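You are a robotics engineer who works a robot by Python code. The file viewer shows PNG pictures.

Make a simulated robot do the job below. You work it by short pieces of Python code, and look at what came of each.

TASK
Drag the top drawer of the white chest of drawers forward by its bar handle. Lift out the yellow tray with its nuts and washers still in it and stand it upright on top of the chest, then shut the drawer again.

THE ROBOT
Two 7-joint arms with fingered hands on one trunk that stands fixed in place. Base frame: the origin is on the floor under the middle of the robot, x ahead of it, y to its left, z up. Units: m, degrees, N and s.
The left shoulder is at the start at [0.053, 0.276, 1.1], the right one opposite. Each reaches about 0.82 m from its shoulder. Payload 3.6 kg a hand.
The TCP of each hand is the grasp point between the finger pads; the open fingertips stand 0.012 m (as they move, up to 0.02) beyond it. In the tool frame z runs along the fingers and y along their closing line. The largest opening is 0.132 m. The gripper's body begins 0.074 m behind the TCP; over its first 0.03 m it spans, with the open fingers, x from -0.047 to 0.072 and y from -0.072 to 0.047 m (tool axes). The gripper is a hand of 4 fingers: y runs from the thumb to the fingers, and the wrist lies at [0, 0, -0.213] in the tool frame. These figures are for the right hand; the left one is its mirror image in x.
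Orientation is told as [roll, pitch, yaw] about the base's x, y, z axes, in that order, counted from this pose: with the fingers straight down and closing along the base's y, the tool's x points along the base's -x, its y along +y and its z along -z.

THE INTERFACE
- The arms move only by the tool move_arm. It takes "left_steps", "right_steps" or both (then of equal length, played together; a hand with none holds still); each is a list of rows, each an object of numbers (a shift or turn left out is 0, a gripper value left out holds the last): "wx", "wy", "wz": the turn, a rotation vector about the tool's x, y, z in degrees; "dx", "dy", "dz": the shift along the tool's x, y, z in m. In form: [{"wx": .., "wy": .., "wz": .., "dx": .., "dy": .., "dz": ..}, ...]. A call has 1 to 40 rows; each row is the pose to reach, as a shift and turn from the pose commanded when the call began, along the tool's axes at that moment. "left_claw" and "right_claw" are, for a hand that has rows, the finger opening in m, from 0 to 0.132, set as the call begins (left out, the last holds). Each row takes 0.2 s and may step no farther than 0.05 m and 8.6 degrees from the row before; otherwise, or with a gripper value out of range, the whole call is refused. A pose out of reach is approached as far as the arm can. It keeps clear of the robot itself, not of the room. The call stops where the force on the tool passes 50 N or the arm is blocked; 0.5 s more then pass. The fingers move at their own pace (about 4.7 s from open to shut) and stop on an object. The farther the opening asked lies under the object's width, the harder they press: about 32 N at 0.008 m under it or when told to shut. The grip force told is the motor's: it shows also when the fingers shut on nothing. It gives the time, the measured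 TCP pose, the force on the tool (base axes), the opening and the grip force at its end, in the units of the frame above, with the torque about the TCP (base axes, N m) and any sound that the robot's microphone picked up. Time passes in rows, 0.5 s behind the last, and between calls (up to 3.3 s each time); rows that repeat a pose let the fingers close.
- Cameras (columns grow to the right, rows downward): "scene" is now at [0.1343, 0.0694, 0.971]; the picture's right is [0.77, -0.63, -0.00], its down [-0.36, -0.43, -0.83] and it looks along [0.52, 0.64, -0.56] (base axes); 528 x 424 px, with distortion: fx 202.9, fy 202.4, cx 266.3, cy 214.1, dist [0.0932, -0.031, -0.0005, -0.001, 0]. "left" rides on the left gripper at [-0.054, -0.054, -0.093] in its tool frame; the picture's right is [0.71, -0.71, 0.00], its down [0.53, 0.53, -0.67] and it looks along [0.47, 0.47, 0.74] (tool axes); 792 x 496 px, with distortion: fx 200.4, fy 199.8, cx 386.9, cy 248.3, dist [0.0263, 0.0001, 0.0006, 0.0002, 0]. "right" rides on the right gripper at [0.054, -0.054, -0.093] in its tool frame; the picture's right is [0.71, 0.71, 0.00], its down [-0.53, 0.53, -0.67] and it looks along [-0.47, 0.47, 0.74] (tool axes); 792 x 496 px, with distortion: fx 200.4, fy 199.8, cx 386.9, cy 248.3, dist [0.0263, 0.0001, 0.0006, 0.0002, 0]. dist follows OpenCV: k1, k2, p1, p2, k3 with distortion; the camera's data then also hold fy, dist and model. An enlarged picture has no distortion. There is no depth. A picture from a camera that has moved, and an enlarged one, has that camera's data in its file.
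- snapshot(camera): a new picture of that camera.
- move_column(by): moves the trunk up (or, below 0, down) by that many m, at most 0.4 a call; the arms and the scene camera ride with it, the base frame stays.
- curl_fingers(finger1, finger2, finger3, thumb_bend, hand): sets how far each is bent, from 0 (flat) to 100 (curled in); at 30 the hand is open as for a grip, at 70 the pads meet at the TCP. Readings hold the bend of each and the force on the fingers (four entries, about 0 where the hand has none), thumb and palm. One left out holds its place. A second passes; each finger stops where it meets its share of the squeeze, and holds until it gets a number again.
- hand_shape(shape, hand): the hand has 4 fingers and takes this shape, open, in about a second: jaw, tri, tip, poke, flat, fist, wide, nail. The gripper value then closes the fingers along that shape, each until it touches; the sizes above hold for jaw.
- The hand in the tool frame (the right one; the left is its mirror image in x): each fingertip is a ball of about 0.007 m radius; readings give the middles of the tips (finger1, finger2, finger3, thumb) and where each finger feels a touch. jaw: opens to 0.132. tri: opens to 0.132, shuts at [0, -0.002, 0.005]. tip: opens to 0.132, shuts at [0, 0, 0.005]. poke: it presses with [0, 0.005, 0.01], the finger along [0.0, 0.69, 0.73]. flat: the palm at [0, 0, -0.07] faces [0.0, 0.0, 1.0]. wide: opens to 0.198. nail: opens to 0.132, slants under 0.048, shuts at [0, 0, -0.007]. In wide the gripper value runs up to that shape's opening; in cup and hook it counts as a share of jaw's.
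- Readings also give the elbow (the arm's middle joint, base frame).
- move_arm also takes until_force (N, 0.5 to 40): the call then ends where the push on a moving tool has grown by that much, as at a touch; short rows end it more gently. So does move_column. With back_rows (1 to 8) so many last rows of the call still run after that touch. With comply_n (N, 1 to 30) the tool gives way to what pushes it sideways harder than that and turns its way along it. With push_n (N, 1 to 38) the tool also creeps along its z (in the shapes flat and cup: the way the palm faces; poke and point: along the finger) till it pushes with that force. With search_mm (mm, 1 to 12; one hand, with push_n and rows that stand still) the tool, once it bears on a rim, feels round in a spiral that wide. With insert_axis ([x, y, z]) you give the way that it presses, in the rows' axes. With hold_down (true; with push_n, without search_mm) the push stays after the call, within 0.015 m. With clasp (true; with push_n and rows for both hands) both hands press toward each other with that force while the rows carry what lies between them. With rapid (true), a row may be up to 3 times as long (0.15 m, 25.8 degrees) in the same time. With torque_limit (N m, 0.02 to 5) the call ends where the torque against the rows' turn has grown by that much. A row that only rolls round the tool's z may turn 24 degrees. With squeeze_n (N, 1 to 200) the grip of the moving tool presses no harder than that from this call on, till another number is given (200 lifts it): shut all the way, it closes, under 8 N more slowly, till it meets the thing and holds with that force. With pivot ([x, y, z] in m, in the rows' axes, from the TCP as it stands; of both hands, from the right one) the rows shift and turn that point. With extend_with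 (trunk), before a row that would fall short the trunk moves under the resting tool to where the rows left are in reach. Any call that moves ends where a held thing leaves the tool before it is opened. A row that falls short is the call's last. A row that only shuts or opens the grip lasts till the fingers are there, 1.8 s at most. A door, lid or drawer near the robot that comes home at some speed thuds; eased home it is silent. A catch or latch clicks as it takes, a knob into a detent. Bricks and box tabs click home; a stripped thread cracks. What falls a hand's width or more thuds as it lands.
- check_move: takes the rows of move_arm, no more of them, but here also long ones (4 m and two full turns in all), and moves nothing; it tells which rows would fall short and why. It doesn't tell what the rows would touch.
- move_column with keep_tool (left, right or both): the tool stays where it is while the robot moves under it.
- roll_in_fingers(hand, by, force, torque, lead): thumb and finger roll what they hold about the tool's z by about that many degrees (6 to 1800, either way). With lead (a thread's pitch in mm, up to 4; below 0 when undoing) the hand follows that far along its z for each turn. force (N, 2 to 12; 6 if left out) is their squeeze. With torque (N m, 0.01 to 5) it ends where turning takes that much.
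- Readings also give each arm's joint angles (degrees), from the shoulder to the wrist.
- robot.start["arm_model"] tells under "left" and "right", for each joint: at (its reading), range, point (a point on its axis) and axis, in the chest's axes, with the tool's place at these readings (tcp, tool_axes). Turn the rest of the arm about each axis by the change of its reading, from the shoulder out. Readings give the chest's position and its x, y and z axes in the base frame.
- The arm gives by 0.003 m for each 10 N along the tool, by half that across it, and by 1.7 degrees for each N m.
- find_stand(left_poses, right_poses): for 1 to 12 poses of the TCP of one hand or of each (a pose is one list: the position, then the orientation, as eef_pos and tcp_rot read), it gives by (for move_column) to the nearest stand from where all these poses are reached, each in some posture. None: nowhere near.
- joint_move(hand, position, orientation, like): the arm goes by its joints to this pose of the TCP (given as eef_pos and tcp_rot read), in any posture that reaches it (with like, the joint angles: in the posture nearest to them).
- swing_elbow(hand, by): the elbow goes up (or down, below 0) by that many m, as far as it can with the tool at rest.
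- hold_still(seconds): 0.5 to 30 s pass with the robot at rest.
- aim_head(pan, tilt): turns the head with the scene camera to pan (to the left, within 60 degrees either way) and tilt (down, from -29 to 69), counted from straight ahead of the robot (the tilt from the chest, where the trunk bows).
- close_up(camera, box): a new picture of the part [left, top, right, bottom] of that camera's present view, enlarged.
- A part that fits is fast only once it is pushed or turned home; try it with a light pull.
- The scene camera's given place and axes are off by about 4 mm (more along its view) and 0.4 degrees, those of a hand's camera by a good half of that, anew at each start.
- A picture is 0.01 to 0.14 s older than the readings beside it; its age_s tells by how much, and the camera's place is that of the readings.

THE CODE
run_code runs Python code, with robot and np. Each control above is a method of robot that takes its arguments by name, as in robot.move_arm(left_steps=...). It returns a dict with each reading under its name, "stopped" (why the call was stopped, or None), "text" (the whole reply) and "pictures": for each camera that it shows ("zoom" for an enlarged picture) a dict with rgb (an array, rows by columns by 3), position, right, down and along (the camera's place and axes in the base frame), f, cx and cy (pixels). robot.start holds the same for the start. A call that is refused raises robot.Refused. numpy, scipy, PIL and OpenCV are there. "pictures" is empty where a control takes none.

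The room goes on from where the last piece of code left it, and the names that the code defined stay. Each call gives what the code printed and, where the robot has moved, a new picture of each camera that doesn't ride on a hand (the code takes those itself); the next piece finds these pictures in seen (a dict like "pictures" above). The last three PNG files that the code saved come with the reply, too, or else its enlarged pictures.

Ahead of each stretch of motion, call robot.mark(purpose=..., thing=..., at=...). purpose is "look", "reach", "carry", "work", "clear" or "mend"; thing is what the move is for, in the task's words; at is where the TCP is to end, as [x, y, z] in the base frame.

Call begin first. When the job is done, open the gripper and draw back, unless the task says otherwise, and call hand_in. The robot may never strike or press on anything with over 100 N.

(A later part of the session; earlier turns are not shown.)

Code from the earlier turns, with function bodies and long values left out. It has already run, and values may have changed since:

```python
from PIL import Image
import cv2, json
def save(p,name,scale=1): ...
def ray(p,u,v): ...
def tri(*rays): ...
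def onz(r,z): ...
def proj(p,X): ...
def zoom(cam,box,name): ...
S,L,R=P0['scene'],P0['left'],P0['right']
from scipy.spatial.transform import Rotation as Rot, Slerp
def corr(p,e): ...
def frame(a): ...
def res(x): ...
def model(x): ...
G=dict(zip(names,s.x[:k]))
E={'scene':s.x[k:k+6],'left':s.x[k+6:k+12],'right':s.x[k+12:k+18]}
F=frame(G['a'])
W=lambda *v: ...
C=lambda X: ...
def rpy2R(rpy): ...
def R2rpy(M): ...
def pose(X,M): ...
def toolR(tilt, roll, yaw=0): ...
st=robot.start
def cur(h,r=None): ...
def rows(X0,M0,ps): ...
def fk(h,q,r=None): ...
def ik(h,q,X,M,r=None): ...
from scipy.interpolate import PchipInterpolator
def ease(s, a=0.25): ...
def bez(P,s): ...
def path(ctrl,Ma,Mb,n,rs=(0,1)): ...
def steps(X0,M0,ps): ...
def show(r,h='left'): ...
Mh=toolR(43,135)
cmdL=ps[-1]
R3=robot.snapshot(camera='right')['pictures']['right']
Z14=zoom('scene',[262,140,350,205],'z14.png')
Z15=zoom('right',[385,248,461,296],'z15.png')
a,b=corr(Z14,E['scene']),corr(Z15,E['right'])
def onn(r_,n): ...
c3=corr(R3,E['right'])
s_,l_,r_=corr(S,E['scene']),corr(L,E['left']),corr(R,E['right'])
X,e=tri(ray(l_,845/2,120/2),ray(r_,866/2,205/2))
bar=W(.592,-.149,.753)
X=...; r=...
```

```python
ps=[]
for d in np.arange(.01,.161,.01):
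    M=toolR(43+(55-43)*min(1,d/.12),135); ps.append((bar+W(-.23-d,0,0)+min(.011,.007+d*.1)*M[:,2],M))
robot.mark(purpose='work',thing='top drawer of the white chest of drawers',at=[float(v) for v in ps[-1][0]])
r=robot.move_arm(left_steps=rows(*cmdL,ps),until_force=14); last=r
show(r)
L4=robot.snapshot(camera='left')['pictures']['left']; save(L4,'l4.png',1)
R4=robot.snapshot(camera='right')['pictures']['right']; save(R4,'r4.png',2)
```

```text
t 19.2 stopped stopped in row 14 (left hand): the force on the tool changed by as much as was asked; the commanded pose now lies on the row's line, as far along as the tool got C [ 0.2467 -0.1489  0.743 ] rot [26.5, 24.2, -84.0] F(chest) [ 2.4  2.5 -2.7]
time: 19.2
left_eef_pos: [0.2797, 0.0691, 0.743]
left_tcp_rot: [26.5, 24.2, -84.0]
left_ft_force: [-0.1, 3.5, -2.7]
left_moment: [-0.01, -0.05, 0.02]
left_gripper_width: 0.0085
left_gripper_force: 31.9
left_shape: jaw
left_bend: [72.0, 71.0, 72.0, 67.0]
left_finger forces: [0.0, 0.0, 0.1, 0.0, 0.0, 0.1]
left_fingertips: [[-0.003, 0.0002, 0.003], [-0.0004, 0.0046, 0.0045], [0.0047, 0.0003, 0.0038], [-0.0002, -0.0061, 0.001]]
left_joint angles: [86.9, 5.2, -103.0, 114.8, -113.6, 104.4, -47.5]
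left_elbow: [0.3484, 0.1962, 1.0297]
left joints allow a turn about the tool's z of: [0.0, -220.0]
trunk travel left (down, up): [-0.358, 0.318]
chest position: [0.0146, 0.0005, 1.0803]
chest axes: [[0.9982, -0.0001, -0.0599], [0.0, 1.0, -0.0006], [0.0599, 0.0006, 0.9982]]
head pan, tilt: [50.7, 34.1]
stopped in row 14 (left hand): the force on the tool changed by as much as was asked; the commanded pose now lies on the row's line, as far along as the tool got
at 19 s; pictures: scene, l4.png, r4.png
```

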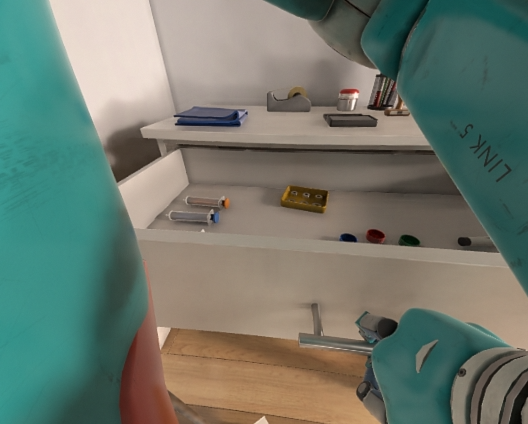

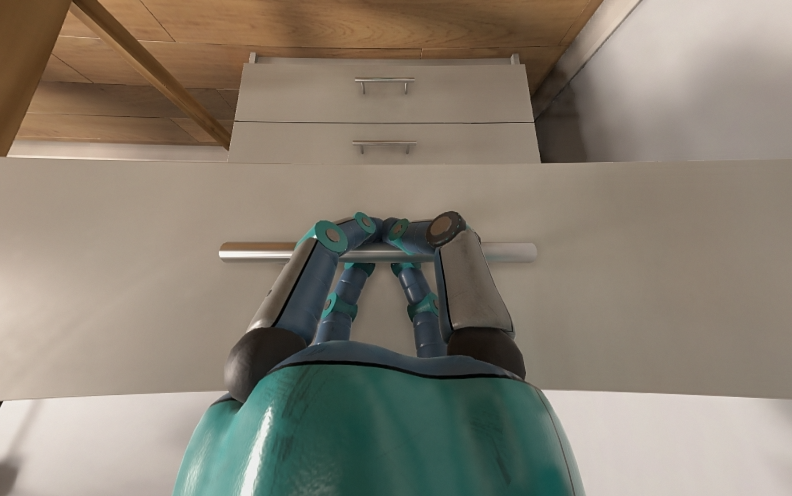

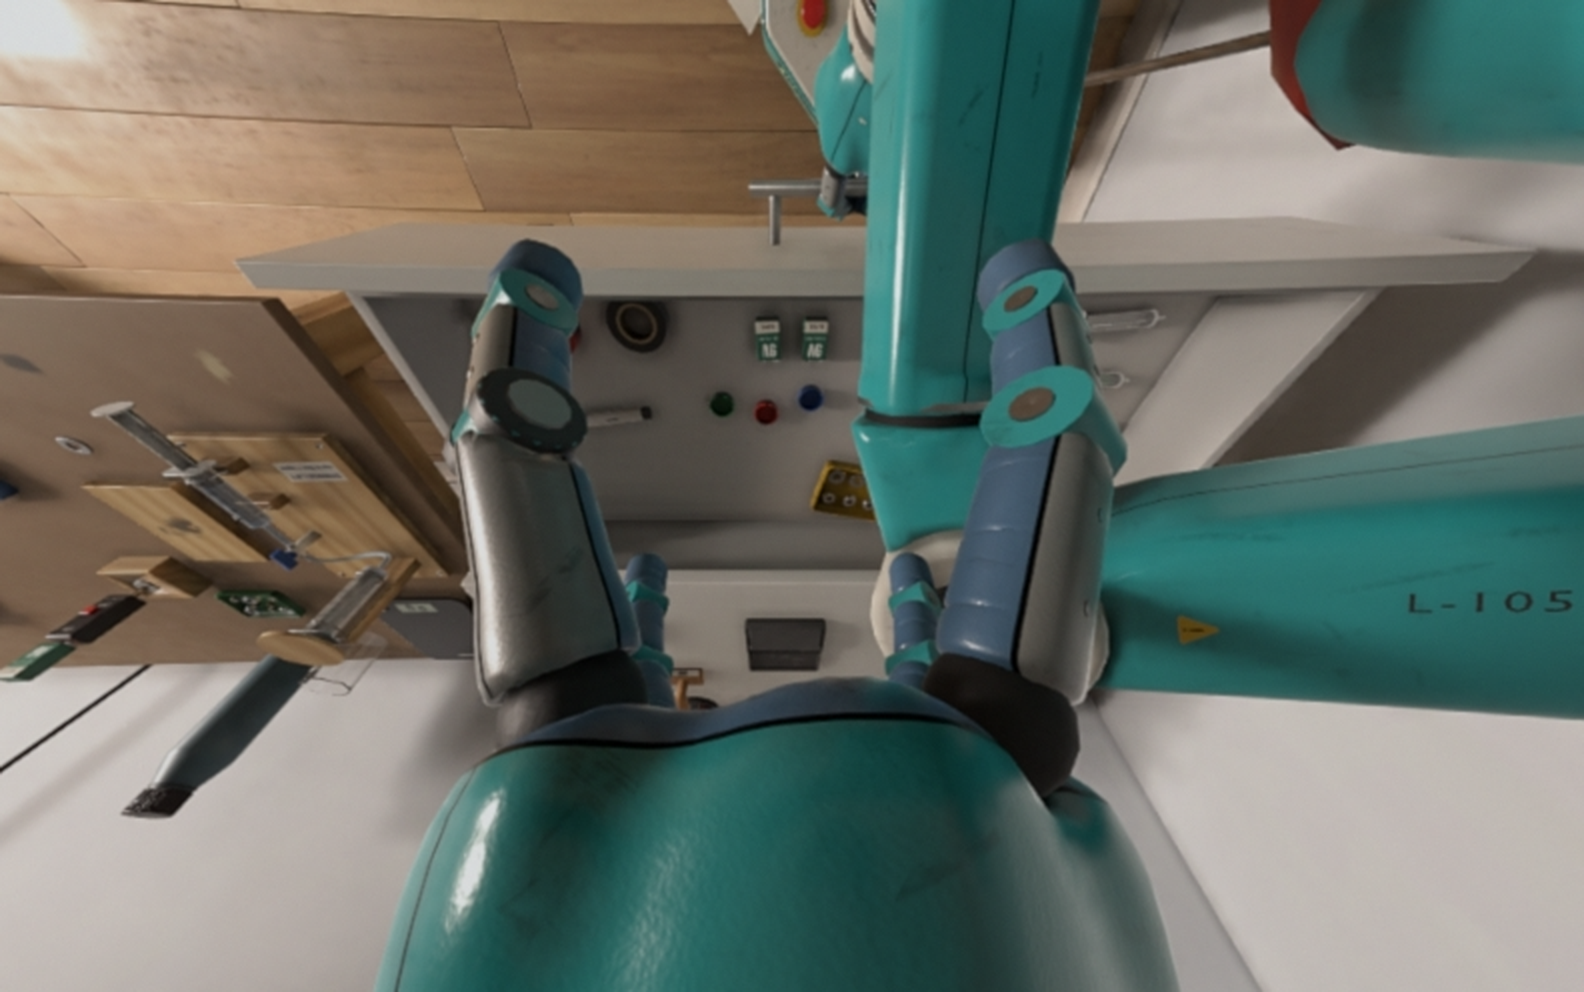

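```python
Z16=zoom('scene',[262,160,350,230],'z16.png')
Z17=zoom('right',[385,215,475,290],'z17.png')
Z18=zoom('scene',[130,110,300,250],'z18.png')
```

```text
z16.png (425, 528, 3) {'position': array([0.1352, 0.0698, 0.9707]), 'right': array([ 0.7738, -0.6334, -0.0009]), 'down': array([-0.3561, -0.4338, -0.8277]), 'along': array([ 0.5238,  0.6408, -0.5612]), 'f': 1233.9, 'cx': 26.1, 'cy': 327.6, 'age_s': 0.094}
z17.png (498, 792, 3) {'position': array([ 0.2983, -0.0042,  1.1555]), 'right': array([-0.7085,  0.7057,  0.0013]), 'down': array([0.5263, 0.5271, 0.6673]), 'along': array([ 0.4702,  0.4734, -0.7448]), 'f': 1328.8, 'cx': 111.5, 'cy': 221.2, 'age_s': 0.087}
z18.png (425, 528, 3) {'position': array([0.1352, 0.0698, 0.9707]), 'right': array([ 0.7738, -0.6334, -0.0009]), 'down': array([-0.3561, -0.4338, -0.8277]), 'along': array([ 0.5238,  0.6408, -0.5612]), 'f': 626.0, 'cx': 414.8, 'cy': 314.3, 'age_s': 0.094}
at 19 s; pictures: z16.png, z17.png, z18.png
```

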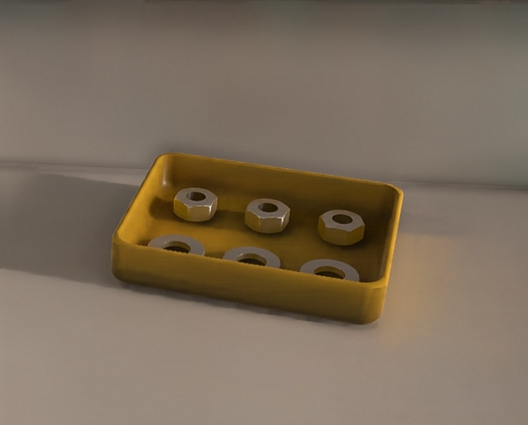

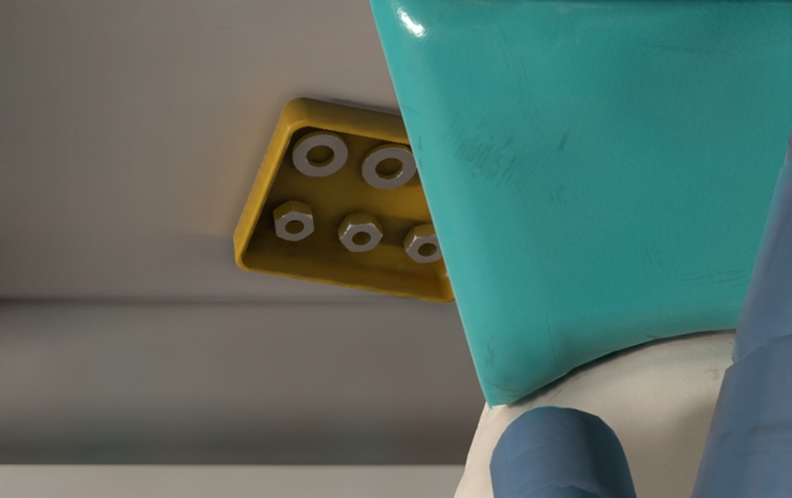

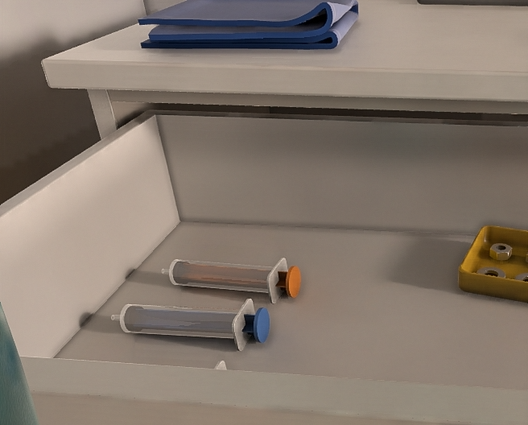

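```python
a,b=corr(Z16,E['scene']),corr(Z17,E['right'])
for nm,p,q in [('nutL',(196,196),(427,250)),('nutM',(268,207),(361,238)),('nutR',(342,218),(294,226)),('washM',(252,258),(389,166)),('washR',(330,271),(320,156)),('FR',(385,290),(286,121)),('BR',(405,186),(232,267))]:
    X,e=tri(ray(a,*p),ray(b,*q)); print(nm,C(X),e)
zr=.7205
cs=np.array([C(onz(ray(a,*p),zr)) for p in [(107,243),(385,290),(405,186),(159,151)]])
print(cs,cs.mean(0),[np.linalg.norm(cs[i]-cs[i-1]) for i in range(4)],[np.degrees(np.arctan2(*(cs[i]-cs[i-1])[1::-1])) for i in range(4)])
# bottom edge under front wall's middle
fm=(cs[0]+cs[1])/2
for z in [.72,.705,.70,.697,.695]: print(z,proj(a,W(fm[0],fm[1],z)))
c=corr(Z18,E['scene'])
print('rail bottom',onn(ray(c,300,105),.65),onn(ray(c,300,105),.64),'top under',onn(ray(c,300,95),G['nt']))
print('back wall foot',C(onz(ray(b,100,299),.699)),C(onz(ray(a,450,184),.699)))
c4=corr(R4,E['right'])
for uv in [(811,398),(766,412)]: print('cap',C(onz(ray(c4,uv[0]/2,uv[1]/2),.71)))
print('front top edge',C(onz(ray(c4,750/2,255/2),.839)),C(onz(ray(c4,750/2,285/2),.839)))
Z19=zoom('scene',[300,240,528,424],'z19.png')
Z20=zoom('right',[340,0,560,138],'z20.png')
```

```text
nutL [ 0.6299 -0.0691  0.712 ] [0.0007, 0.0007]
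nutM [ 0.6227 -0.1003  0.712 ] [0.001, 0.001]
nutR [ 0.6155 -0.1314  0.7121] [0.0012, 0.0012]
washM [ 0.5829 -0.0922  0.7091] [0.0016, 0.0016]
washR [ 0.5779 -0.1232  0.7081] [0.0013, 0.0013]
FR [ 0.5531 -0.1407  0.7155] [0.0016, 0.0016]
BR [ 0.634  -0.1591  0.7195] [0.001, 0.001]
[[ 0.5714 -0.0318  0.7205]
 [ 0.5471 -0.138   0.7205]
 [ 0.6335 -0.1582  0.7205]
 [ 0.6568 -0.0515  0.7205]] [ 0.6022 -0.0949  0.7205] [np.float64(0.08765403357588472), np.float64(0.10896183774628193), np.float64(0.08873397551516028), np.float64(0.1092277534960284)] [np.float64(167.03344016824798), np.float64(-102.88205116917075), np.float64(-13.133792188808854), np.float64(77.6840458980865)]
0.72 [[241.6361 266.8747]]
0.705 [[237.8968 299.1563]]
0.7 [[236.6789 309.6705]]
0.697 [[235.9549 315.9215]]
0.695 [[235.4749 320.0651]]
rail bottom [0.65   0.1035 0.8242] [0.64   0.1006 0.8271] top under [0.6205 0.0942 0.8403]
back wall foot [ 0.675  -0.2206  0.699 ] [ 0.6798 -0.1895  0.699 ]
cap [ 0.4498 -0.1697  0.71  ]
cap [ 0.4693 -0.2251  0.71  ]
front top edge [ 0.2723 -0.2318  0.839 ] [ 0.2909 -0.2325  0.839 ]
z19.png (425, 528, 3) {'position': array([0.1352, 0.0698, 0.9707]), 'right': array([ 0.7738, -0.6334, -0.0009]), 'down': array([-0.3561, -0.4338, -0.8277]), 'along': array([ 0.5238,  0.6408, -0.5612]), 'f': 478.7, 'cx': -74.1, 'cy': -57.7, 'age_s': 0.094}
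z20.png (498, 792, 3) {'position': array([ 0.2983, -0.0042,  1.1555]), 'right': array([-0.7085,  0.7057,  0.0013]), 'down': array([0.5263, 0.5271, 0.6673]), 'along': array([ 0.4702,  0.4734, -0.7448]), 'f': 737.6, 'cx': 171.1, 'cy': 889.7, 'age_s': 0.087}
at 19 s; pictures: z19.png, z20.png
```

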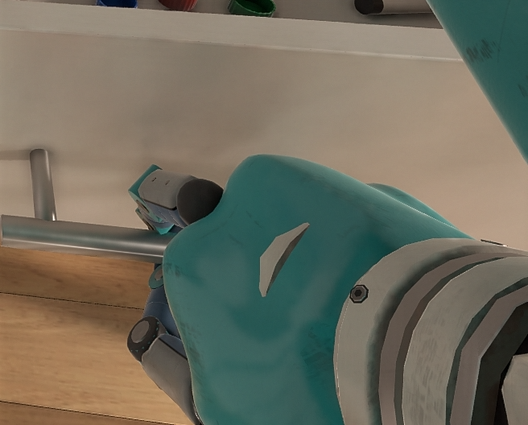

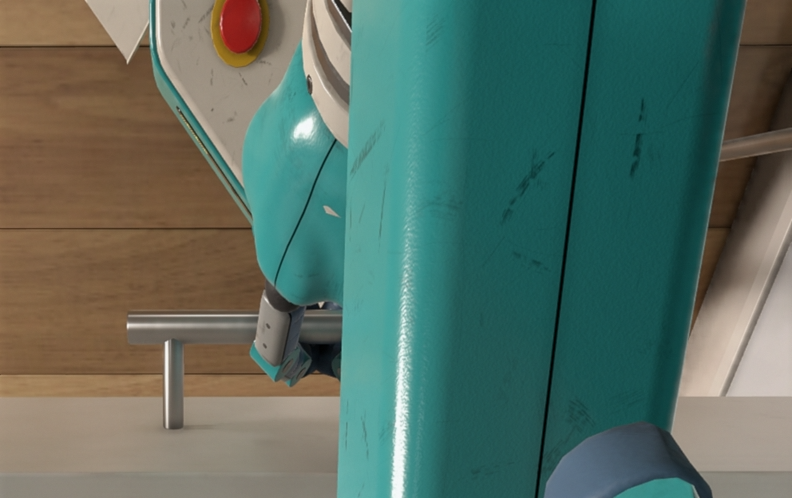

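```python
Mh=toolR(55,135)
cmdL=(W(.2460,-.149,.744),Mh)
cmdR=cur('right',st)
def downR(yaw,tilt):
    # vertical hand with base yaw, then leaned so that the wrist goes toward the robot
    return Rot.from_rotvec(W(0,-1,0)*np.radians(tilt)).as_matrix()@rpy2R([0,0,yaw])
Mp=downR(45-12.8-90,15); print(C(Mp[:,2]),C(Mp@[-.054,-.054,-.093]))
from scipy.interpolate import CubicSpline
def spath(pts,Ms,n,a=.2):
    pts=np.array(pts); d=np.r_[0,np.cumsum(np.linalg.norm(np.diff(pts,axis=0),axis=1))]
    cp=PchipInterpolator(d,pts@F.T); 
    rv=np.array([Rot.from_matrix(Ms[0].T@m).as_rotvec() for m in Ms]); cr=PchipInterpolator(d,rv)
    return [(F.T@cp(e*d[-1]),Ms[0]@Rot.from_rotvec(cr(e*d[-1])).as_matrix()) for e in ease(np.arange(1,n+1)/n,a)]
X=cmdL[0]
pts=[X,X-.035*Mh[:,2],W(.228,-.149,.84),W(.28,-.143,.905),W(.39,-.118,.89),W(.49,-.093,.795)]
Ms=[Mh,toolR(57,135),toolR(68,135),downR(-85,15),downR(-68,15),Mp]
N=26
ps=spath(pts,Ms,N); print(steps(*cmdL,ps))
for sh in [(0,-.10,.0),(0,-.13,.0),(0,-.16,.0),(0,-.13,.04)]:
    pr=path([cmdR[0],cmdR[0]+W(*sh)],cmdR[1],cmdR[1],9); pr+=[pr[-1]]*(N-9)
    r=robot.check_move(left_steps=rows(*cmdL,ps),right_steps=rows(*cmdR,pr)); print(sh,[l for l in r['text'].split('\n') if 'fingertips' not in l])
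q=last['left_joint angles']
for i,(X,m) in enumerate(ps):
    q,e,p=ik('left',q,X,m,last)
    rad=min(.073,.0295+.014*.2*(i+2))
    tips=np.array([C(X+m@v) for v in [(rad,0,.005),(-rad,0,.005),(0,rad,.005),(0,-rad,.005)]])
    print(C(X).round(3),q.round(),'elb',C(p[3]).round(2),'tip nmax',tips[tips[:,0].argmax()].round(3),'zmin',tips[:,2].min().round(3))
```

```text
[ 0.2588 -0.     -0.9659] [-0.0865 -0.0407  0.0731]
(np.float64(0.02499073684106449), np.float64(3.9072753103065545))
(0, -0.1, 0.0) ['every row is in reach']
(0, -0.13, 0.0) ['every row is in reach']
(0, -0.16, 0.0) ['every row is in reach']
(0, -0.13, 0.04) ['every row is in reach']
[ 0.244 -0.149  0.746] [  87.    5. -103.  115. -114.  104.  -48.] elb [ 0.39 -0.11  1.03] tip nmax [ 0.268 -0.124  0.756] zmin 0.727
[ 0.24  -0.149  0.75 ] [  87.    5. -102.  115. -113.  105.  -47.] elb [ 0.38 -0.11  1.03] tip nmax [ 0.264 -0.122  0.761] zmin 0.731
[ 0.232 -0.149  0.758] [  88.    4. -100.  116. -112.  106.  -47.] elb [ 0.38 -0.11  1.04] tip nmax [ 0.259 -0.12   0.77 ] zmin 0.738
[ 0.226 -0.149  0.77 ] [  89.    5.  -98.  117. -110.  106.  -47.] elb [ 0.38 -0.11  1.04] tip nmax [ 0.255 -0.18   0.783] zmin 0.749
[ 0.226 -0.149  0.788] [  90.    7.  -95.  120. -108.  106.  -47.] elb [ 0.39 -0.11  1.05] tip nmax [ 0.257 -0.116  0.8  ] zmin 0.767
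[ 0.227 -0.149  0.81 ] [  91.   11.  -90.  123. -105.  105.  -49.] elb [ 0.41 -0.1   1.06] tip nmax [ 0.26  -0.114  0.821] zmin 0.789
[ 0.227 -0.149  0.831] [  91.   15.  -86.  126. -102.  104.  -51.] elb [ 0.42 -0.09  1.08] tip nmax [ 0.263 -0.112  0.841] zmin 0.812
[ 0.23  -0.149  0.851] [ 92.  18. -82. 127. -99. 104. -52.] elb [ 0.43 -0.08  1.09] tip nmax [ 0.268 -0.187  0.86 ] zmin 0.833
[ 0.241 -0.148  0.873] [ 92.  22. -78. 129. -96. 104. -54.] elb [ 0.45 -0.07  1.1 ] tip nmax [ 0.282 -0.188  0.881] zmin 0.855
[ 0.256 -0.146  0.892] [ 93.  27. -75. 130. -93. 103. -56.] elb [ 0.47 -0.05  1.11] tip nmax [ 0.3   -0.187  0.9  ] zmin 0.875
[ 0.274 -0.144  0.904] [ 92.  32. -73. 131. -92. 103. -58.] elb [ 0.48 -0.03  1.12] tip nmax [ 0.321 -0.185  0.912] zmin 0.886
[ 0.29  -0.141  0.905] [ 91.  35. -72. 132. -92. 103. -59.] elb [ 0.5  -0.01  1.12] tip nmax [ 0.342 -0.182  0.913] zmin 0.887
[ 0.31  -0.137  0.903] [ 90.  39. -72. 133. -93. 102. -60.] elb [0.51 0.01 1.11] tip nmax [ 0.366 -0.177  0.913] zmin 0.884
[ 0.332 -0.132  0.901] [ 88.  44. -72. 133. -94. 101. -60.] elb [0.52 0.03 1.11] tip nmax [ 0.392 -0.17   0.911] zmin 0.881
[ 0.354 -0.127  0.897] [ 86.  48. -72. 133. -96. 101. -61.] elb [0.53 0.05 1.11] tip nmax [ 0.418 -0.161  0.909] zmin 0.876
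[ 0.376 -0.122  0.893] [ 85.  52. -72. 133. -98. 100. -62.] elb [0.54 0.07 1.11] tip nmax [ 0.441 -0.152  0.906] zmin 0.871
[ 0.394 -0.117  0.889] [ 83.  55. -72. 133. -99.  98. -63.] elb [0.54 0.09 1.11] tip nmax [ 0.46  -0.145  0.901] zmin 0.867
[ 0.411 -0.113  0.882] [  82.   58.  -72.  132. -101.   97.  -64.] elb [0.54 0.11 1.11] tip nmax [ 0.478 -0.138  0.894] zmin 0.859
[ 0.427 -0.109  0.871] [  80.   60.  -73.  131. -103.   95.  -66.] elb [0.55 0.12 1.1 ] tip nmax [ 0.496 -0.132  0.884] zmin 0.848
[ 0.443 -0.105  0.857] [  77.   62.  -74.  130. -106.   93.  -67.] elb [0.55 0.13 1.1 ] tip nmax [ 0.512 -0.126  0.87 ] zmin 0.834
[ 0.458 -0.101  0.841] [  75.   63.  -75.  129. -108.   91.  -68.] elb [0.55 0.15 1.09] tip nmax [ 0.527 -0.121  0.854] zmin 0.818
[ 0.47  -0.098  0.826] [  73.   64.  -76.  127. -111.   89.  -69.] elb [0.55 0.15 1.08] tip nmax [ 0.54  -0.116  0.839] zmin 0.802
[ 0.479 -0.096  0.813] [  71.   65.  -77.  126. -113.   87.  -70.] elb [0.55 0.16 1.08] tip nmax [ 0.549 -0.113  0.826] zmin 0.789
[ 0.485 -0.094  0.803] [  70.   65.  -77.  125. -114.   86.  -71.] elb [0.55 0.16 1.07] tip nmax [ 0.555 -0.111  0.816] zmin 0.78
[ 0.489 -0.093  0.797] [  70.   65.  -78.  124. -115.   85.  -71.] elb [0.55 0.16 1.07] tip nmax [ 0.559 -0.11   0.811] zmin 0.774
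[ 0.49  -0.093  0.795] [  69.   65.  -78.  124. -115.   85.  -71.] elb [0.55 0.16 1.07] tip nmax [ 0.56  -0.109  0.809] zmin 0.772
at 19 s; pictures: scene
```

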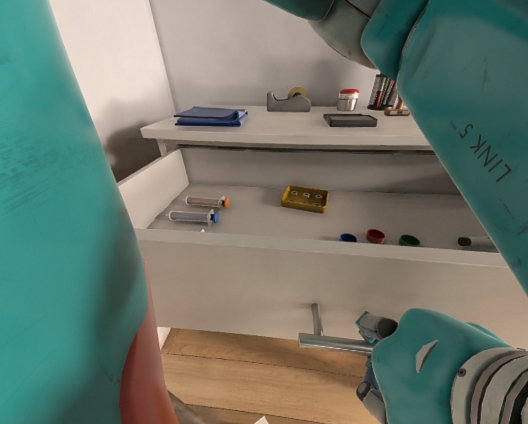

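```python
X=cmdL[0]
pts=[X,X-.04*Mh[:,2],W(.217,-.149,.845),W(.275,-.143,.91),W(.39,-.118,.89),W(.49,-.093,.795)]
N=24
ps=spath(pts,Ms,N,.15); print(steps(*cmdL,ps))
pr=path([cmdR[0],cmdR[0]+W(0,-.12,0)],cmdR[1],cmdR[1],8); pr+=[pr[-1]]*(N-8)
r=robot.check_move(left_steps=rows(*cmdL,ps),right_steps=rows(*cmdR,pr)); print([l for l in r['text'].split('\n') if 'fingertips' not in l])
if 'every row is in reach' in r['text']:
    robot.mark(purpose='clear',thing='bar handle of the top drawer',at=[float(v) for v in pts[1]])
    r=robot.move_arm(left_steps=[{}],left_claw=.043); last=r
    print(r['stopped'],C(r['left_eef_pos']),C(r['left_ft_force']),r['left_gripper_width'],r['left_fingertips'],r['left_finger forces'])
    if r['stopped'] is None and r['left_gripper_width']>.036:
        robot.mark(purpose='reach',thing='yellow tray',at=[float(v) for v in W(.586,-.091,.719)])
        r=robot.move_arm(left_steps=rows(*cmdL,ps),right_steps=rows(*cmdR,pr),left_claw=.132); last=r
        cmdL=ps[-1]; cmdR=pr[-1]
        show(r)
    L5=robot.snapshot(camera='left')['pictures']['left']; save(L5,'l5.png',2)
    R5=robot.snapshot(camera='right')['pictures']['right']; save(R5,'r5.png',2)
```

```text
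(np.float64(0.026731042642887257), np.float64(4.240369717759137))
['every row is in reach']
None [ 0.2453 -0.1478  0.7412] [ 0.6365 -0.3534  0.9   ] 0.0444 [[-0.0287, -0.0002, 0.0055], [0.0008, 0.0298, 0.005], [0.0293, 0.0001, 0.0056], [-0.0001, -0.0281, 0.005]] [0.0, 0.0, 0.1, 0.1, 0.0, 0.0]
t 27.6 stopped None C [ 0.4874 -0.093   0.7977] rot [14.6, 3.4, -57.2] F(chest) [ 0.2 -0.2 -0.6]
time: 27.6
left_eef_pos: [0.4105, 0.2788, 0.7977]
left_tcp_rot: [14.6, 3.4, -57.2]
left_ft_force: [0.3, 0.0, -0.6]
left_moment: [0.0, -0.02, 0.0]
left_gripper_width: 0.1314
left_gripper_force: 0.0
left_shape: jaw
left_bend: [30.0, 30.0, 30.0, 30.0]
left_finger forces: [0.0, 0.0, 0.0, 0.0, 0.1, 0.1]
left_fingertips: [[-0.0726, -0.0003, 0.005], [-0.0003, 0.0735, 0.0053], [0.074, -0.0004, 0.0053], [0.0011, -0.0732, 0.0055]]
left_joint angles: [78.9, 65.7, -88.6, 124.1, -112.0, 79.3, -68.2]
left_elbow: [0.2779, 0.4969, 1.1016]
left joints allow a turn about the tool's z of: [110.0, -260.0]
trunk travel left (down, up): [-0.358, 0.318]
chest position: [0.0124, -0.0004, 1.0804]
chest axes: [[0.9982, 0.0, -0.0593], [0.0, 1.0, -0.0001], [0.0593, 0.0001, 0.9982]]
head pan, tilt: [50.7, 34.1]
at 28 s; pictures: scene, l5.png, r5.png
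```

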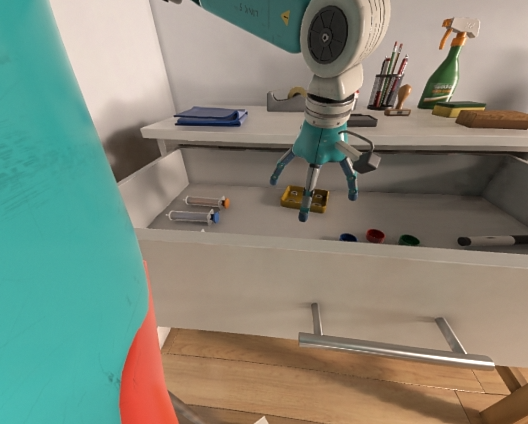

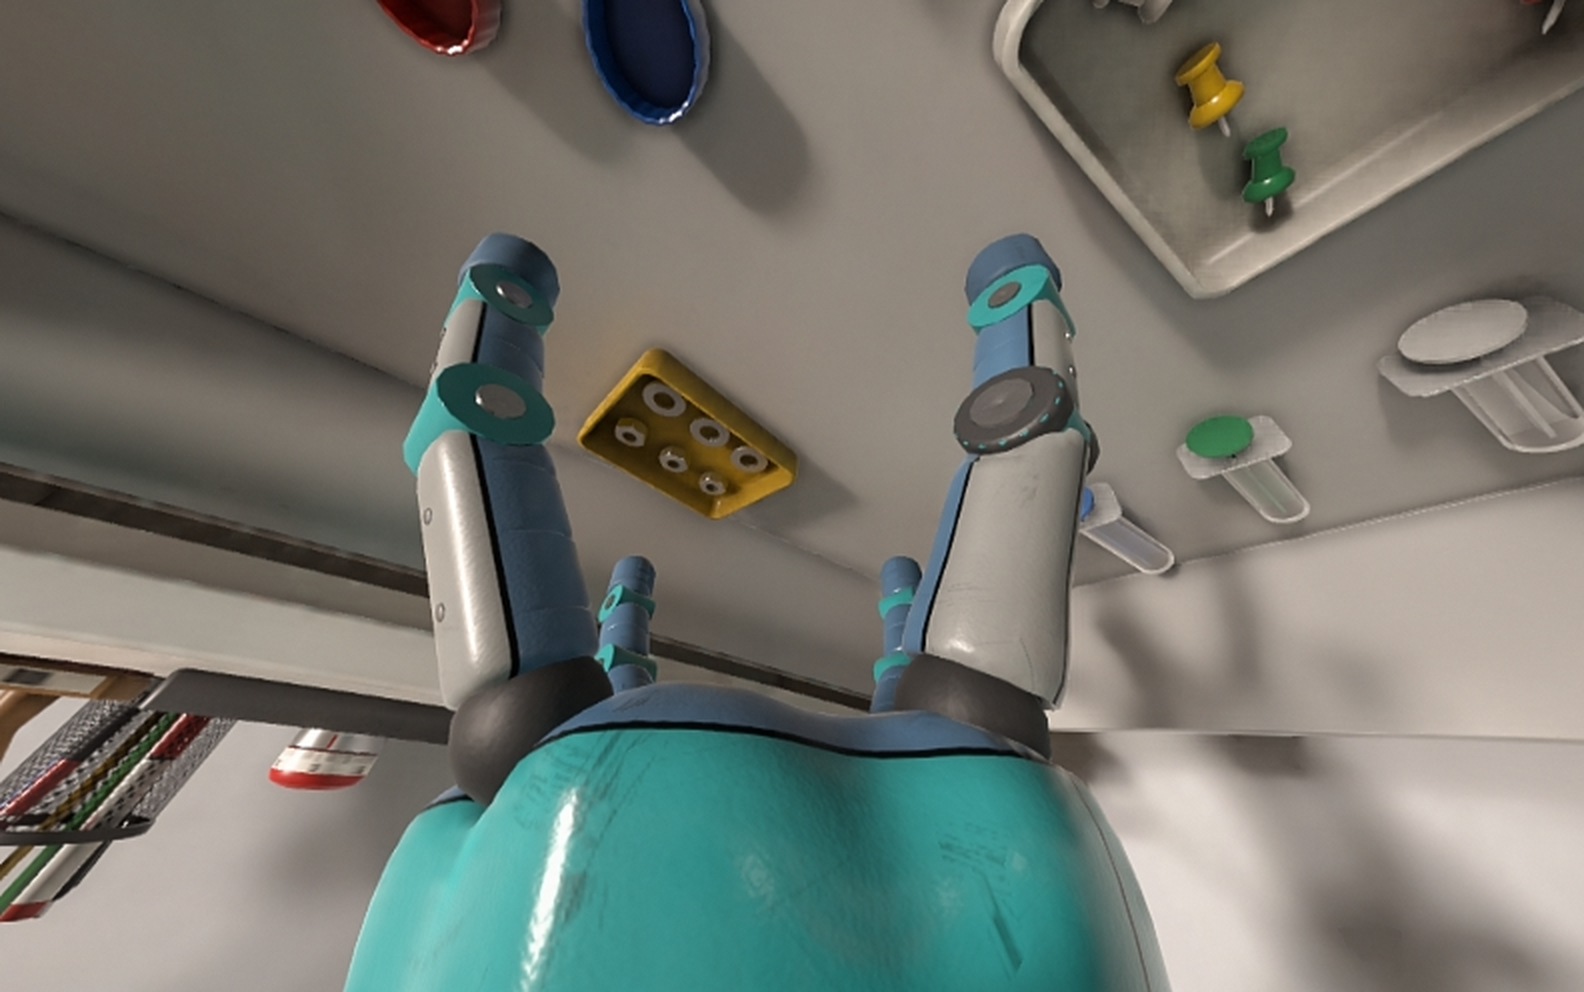

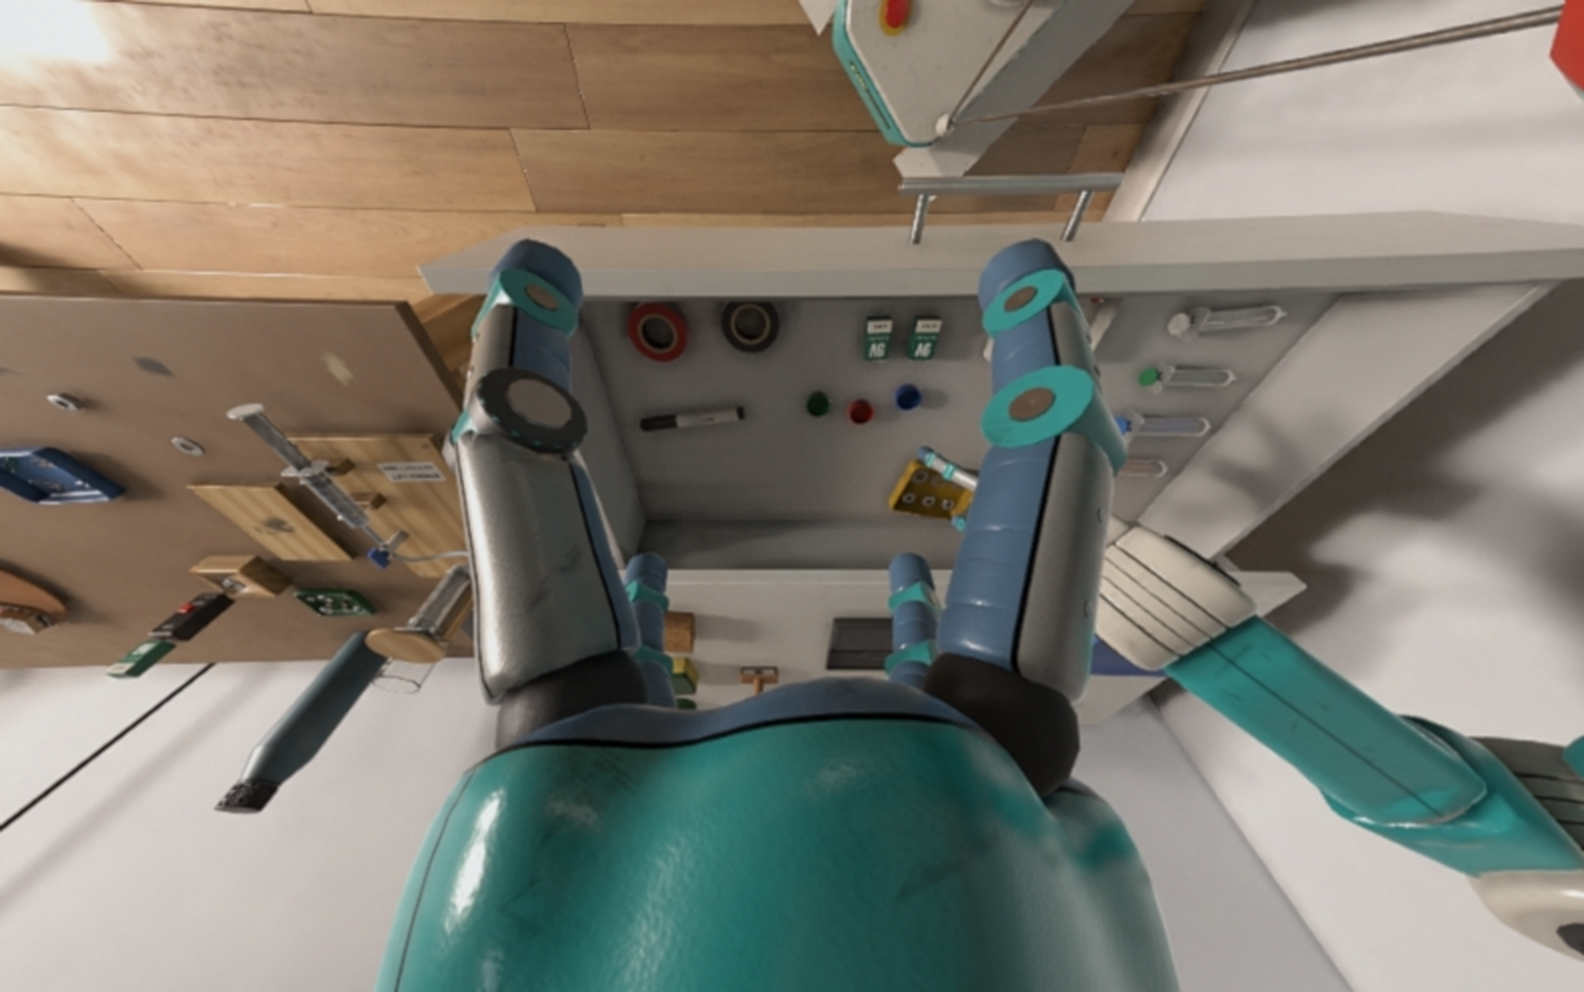

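```python
Z21=zoom('scene',[240,50,410,230],'z21.png')
Z22=zoom('left',[270,165,420,268],'z22.png')
Z23=zoom('left',[0,215,240,365],'z23.png')
Xm,Mm=cur('left',last)
p=corr(Z21,E['scene']); im=cv2.resize(np.ascontiguousarray(Z21['rgb']),None,fx=2.5,fy=2.5,interpolation=cv2.INTER_CUBIC)
for z in np.arange(-.07,-.22,-.01):
    c_=Xm+Mm[:,2]*z; side=np.cross(c_-p['position'],Mm[:,2]); side/=np.linalg.norm(side)
    for rr,col in [(0,(255,255,255)),(.03,(255,0,0)),(.04,(0,255,0)),(.05,(0,0,255))]:
        for s_ in (-1,1):
            u=(proj(p,c_+s_*rr*side)[0]+.5)*2.5; cv2.circle(im,(int(u[0]),int(u[1])),2,col,-1)
    u=(proj(p,c_+.06*side)[0]+.5)*2.5; cv2.putText(im,f'{z:.2f}',(int(u[0])-40,int(u[1])),0,.4,(255,255,0),1)
Image.fromarray(im).save('z21.png')
```

```text
z21.png (425, 528, 3) {'position': array([0.1345, 0.0694, 0.9706]), 'right': array([ 0.7738, -0.6334, -0.0006]), 'down': array([-0.3554, -0.4334, -0.8282]), 'along': array([ 0.5243,  0.6411, -0.5605]), 'f': 498.6, 'cx': 125.6, 'cy': 385.8, 'age_s': 0.099}
z22.png (498, 792, 3) {'position': array([0.3791, 0.1896, 0.8696]), 'right': array([-0.9634,  0.2315, -0.1351]), 'down': array([0.0272, 0.5858, 0.8099]), 'along': array([ 0.2666,  0.7767, -0.5707]), 'f': 970.0, 'cx': 596.4, 'cy': 402.7, 'age_s': 0.097}
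z23.png (498, 792, 3) {'position': array([0.3791, 0.1896, 0.8696]), 'right': array([-0.9634,  0.2315, -0.1351]), 'down': array([0.0272, 0.5858, 0.8099]), 'along': array([ 0.2666,  0.7767, -0.5707]), 'f': 677.4, 'cx': 1242.0, 'cy': 111.4, 'age_s': 0.097}
at 28 s; pictures: z22.png, z23.png, z21.png
```

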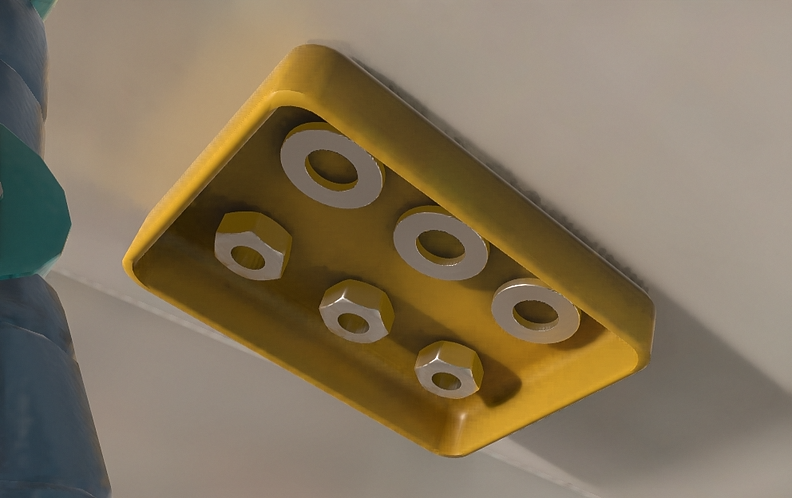

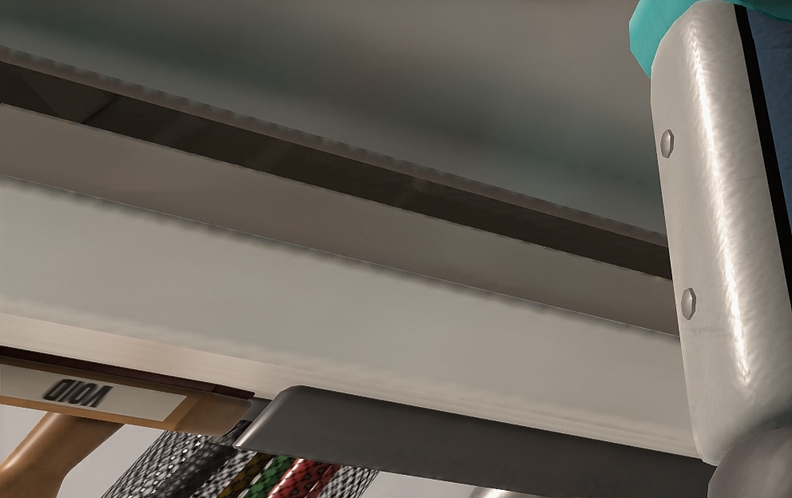

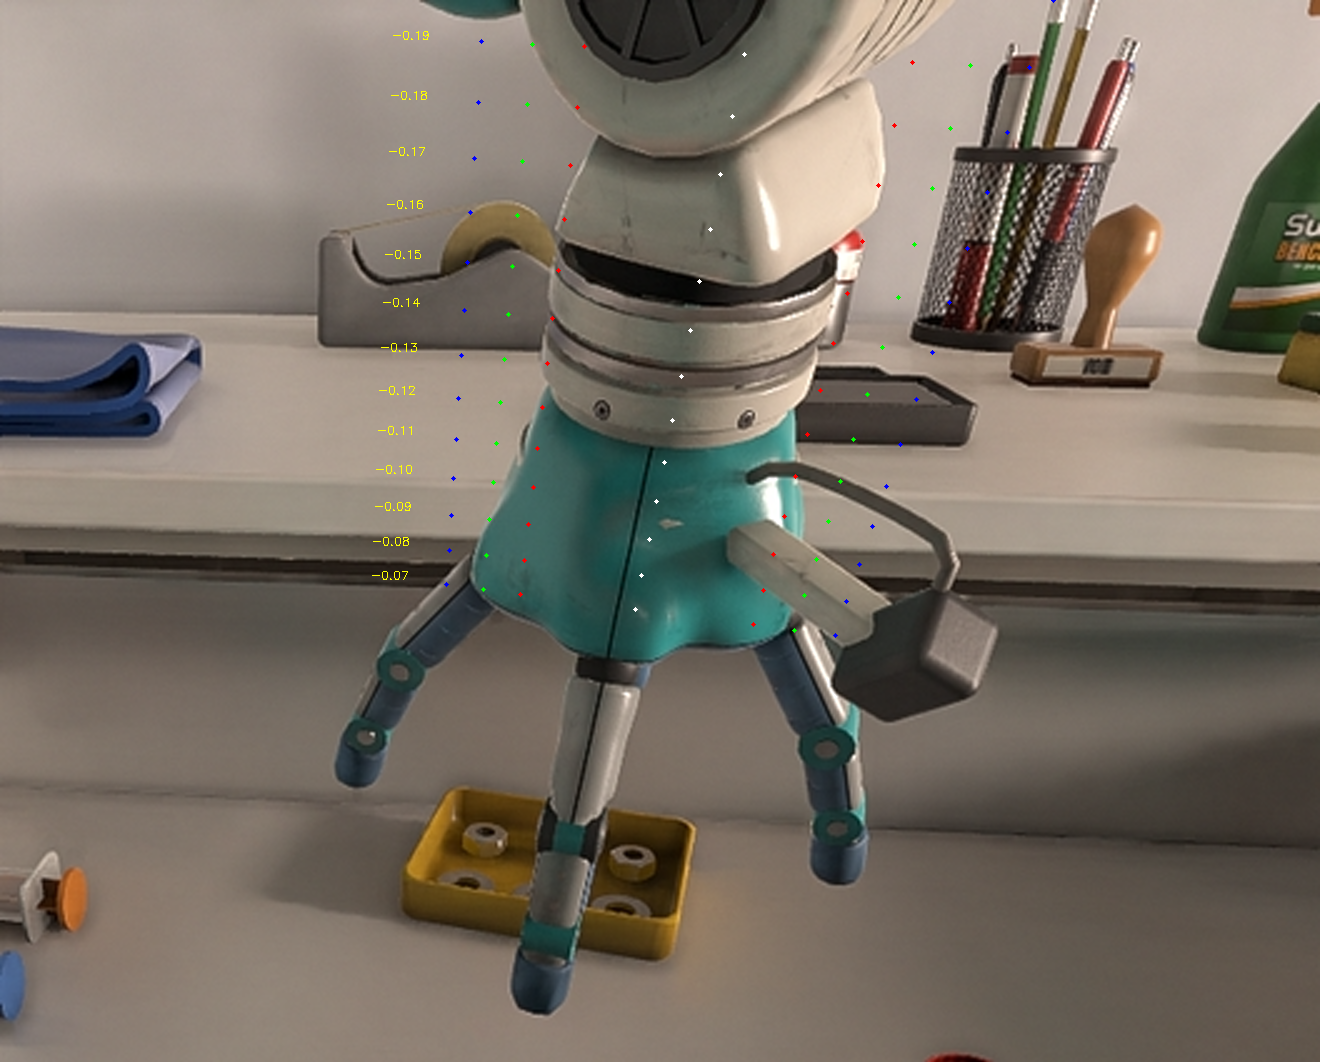

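```python
a,b,c=corr(Z16,E['scene']),corr(Z17,E['right']),corr(Z22,E['left'])
for nm,p,q,w in [('nutL',(196,196),(427,250),(446,381)),('nutM',(268,207),(361,238),(352,324)),('nutR',(342,218),(294,226),(247,258)),('washM',(252,258),(389,166),(440,247)),('washR',(330,271),(320,156),(332,170))]:
    X,e=tri(ray(a,*p),ray(b,*q),ray(c,*w)); print(nm,C(X),e)
def trayfit(cam,lines,zr):
    L_=[np.array([C(onz(ray(cam,*p),zr))[:2] for p in l]) for l in lines]; cs=[]
    for i in range(4):
        A,B=L_[i-1],L_[i]; s_=np.linalg.solve(np.array([A[1]-A[0],B[0]-B[1]]).T,B[0]-A[0]); cs.append(A[0]+s_[0]*(A[1]-A[0]))
    cs=np.array(cs)
    print(zr,cs.mean(0),np.round([np.linalg.norm(cs[i]-cs[i-1]) for i in range(4)],4),np.round([np.degrees(np.arctan2(*(cs[i]-cs[i-1])[::-1])) for i in range(4)],1)); return cs
lines=[[(312,97),(634,340)],[(636,372),(470,455)],[(436,454),(130,280)],[(126,254),(268,102)]]
for zr in [.718,.7205,.723]: cs=trayfit(c,lines,zr)
cs=trayfit(c,lines,.7205)
fm=(cs[0]+cs[1])/2
im=np.ascontiguousarray(Z22['rgb']).copy()
for z,col in [(.7205,(255,0,0)),(.7025,(0,255,0)),(.7005,(0,0,255))]:
    u=proj(c,[W(p[0],p[1],z) for p in cs]); cv2.polylines(im,[np.round(u).astype(np.int32)],True,col,1)
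Image.fromarray(im).resize((1584,996)).save('o.png')
d=corr(Z23,E['left'])
print('under edge',onn(ray(d,400,280),G['nt']),'top edge',onn(ray(d,400,385),G['nt']),'rail',onn(ray(d,400,207),.65))
print('back wall',C(onz(ray(c,100,285),.701)),C(onz(ray(c,560,482),.701)))
c5=corr(L5,E['left'])
for uv in [(995,50),(1200,298),(660,125)]: print(C(onz(ray(c5,uv[0]/2,uv[1]/2),.714)))
```

```text
nutL [ 0.6312 -0.0695  0.7102] [0.0017, 0.0003, 0.0017]
nutM [ 0.6234 -0.1009  0.7108] [0.0018, 0.0004, 0.0016]
nutR [ 0.6155 -0.1321  0.7114] [0.0021, 0.0004, 0.0017]
washM [ 0.5833 -0.0929  0.7078] [0.0026, 0.0006, 0.002]
washR [ 0.5771 -0.1237  0.7076] [0.0023, 0.0004, 0.0021]
0.718 [ 0.6018 -0.0976] [0.0896 0.1079 0.0887 0.1099] [ 166.4   76.7  -12.4 -102.8]
0.7205 [ 0.5985 -0.0982] [0.0881 0.1061 0.0872 0.108 ] [ 166.4   76.7  -12.4 -102.8]
0.723 [ 0.5951 -0.0987] [0.0866 0.1043 0.0857 0.1062] [ 166.4   76.7  -12.4 -102.8]
0.7205 [ 0.5985 -0.0982] [0.0881 0.1061 0.0872 0.108 ] [ 166.4   76.7  -12.4 -102.8]
under edge [ 0.6205 -0.2194  0.8392] top edge [ 0.6205 -0.2072  0.858 ] rail [ 0.65   -0.2415  0.8192]
back wall [ 0.6691 -0.1662  0.701 ] [ 0.67  -0.011  0.701]
[ 0.4026 -0.0938  0.714 ]
[0.4027 0.0129 0.714 ]
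[ 0.4622 -0.1611  0.714 ]
at 28 s; pictures: o.png
```

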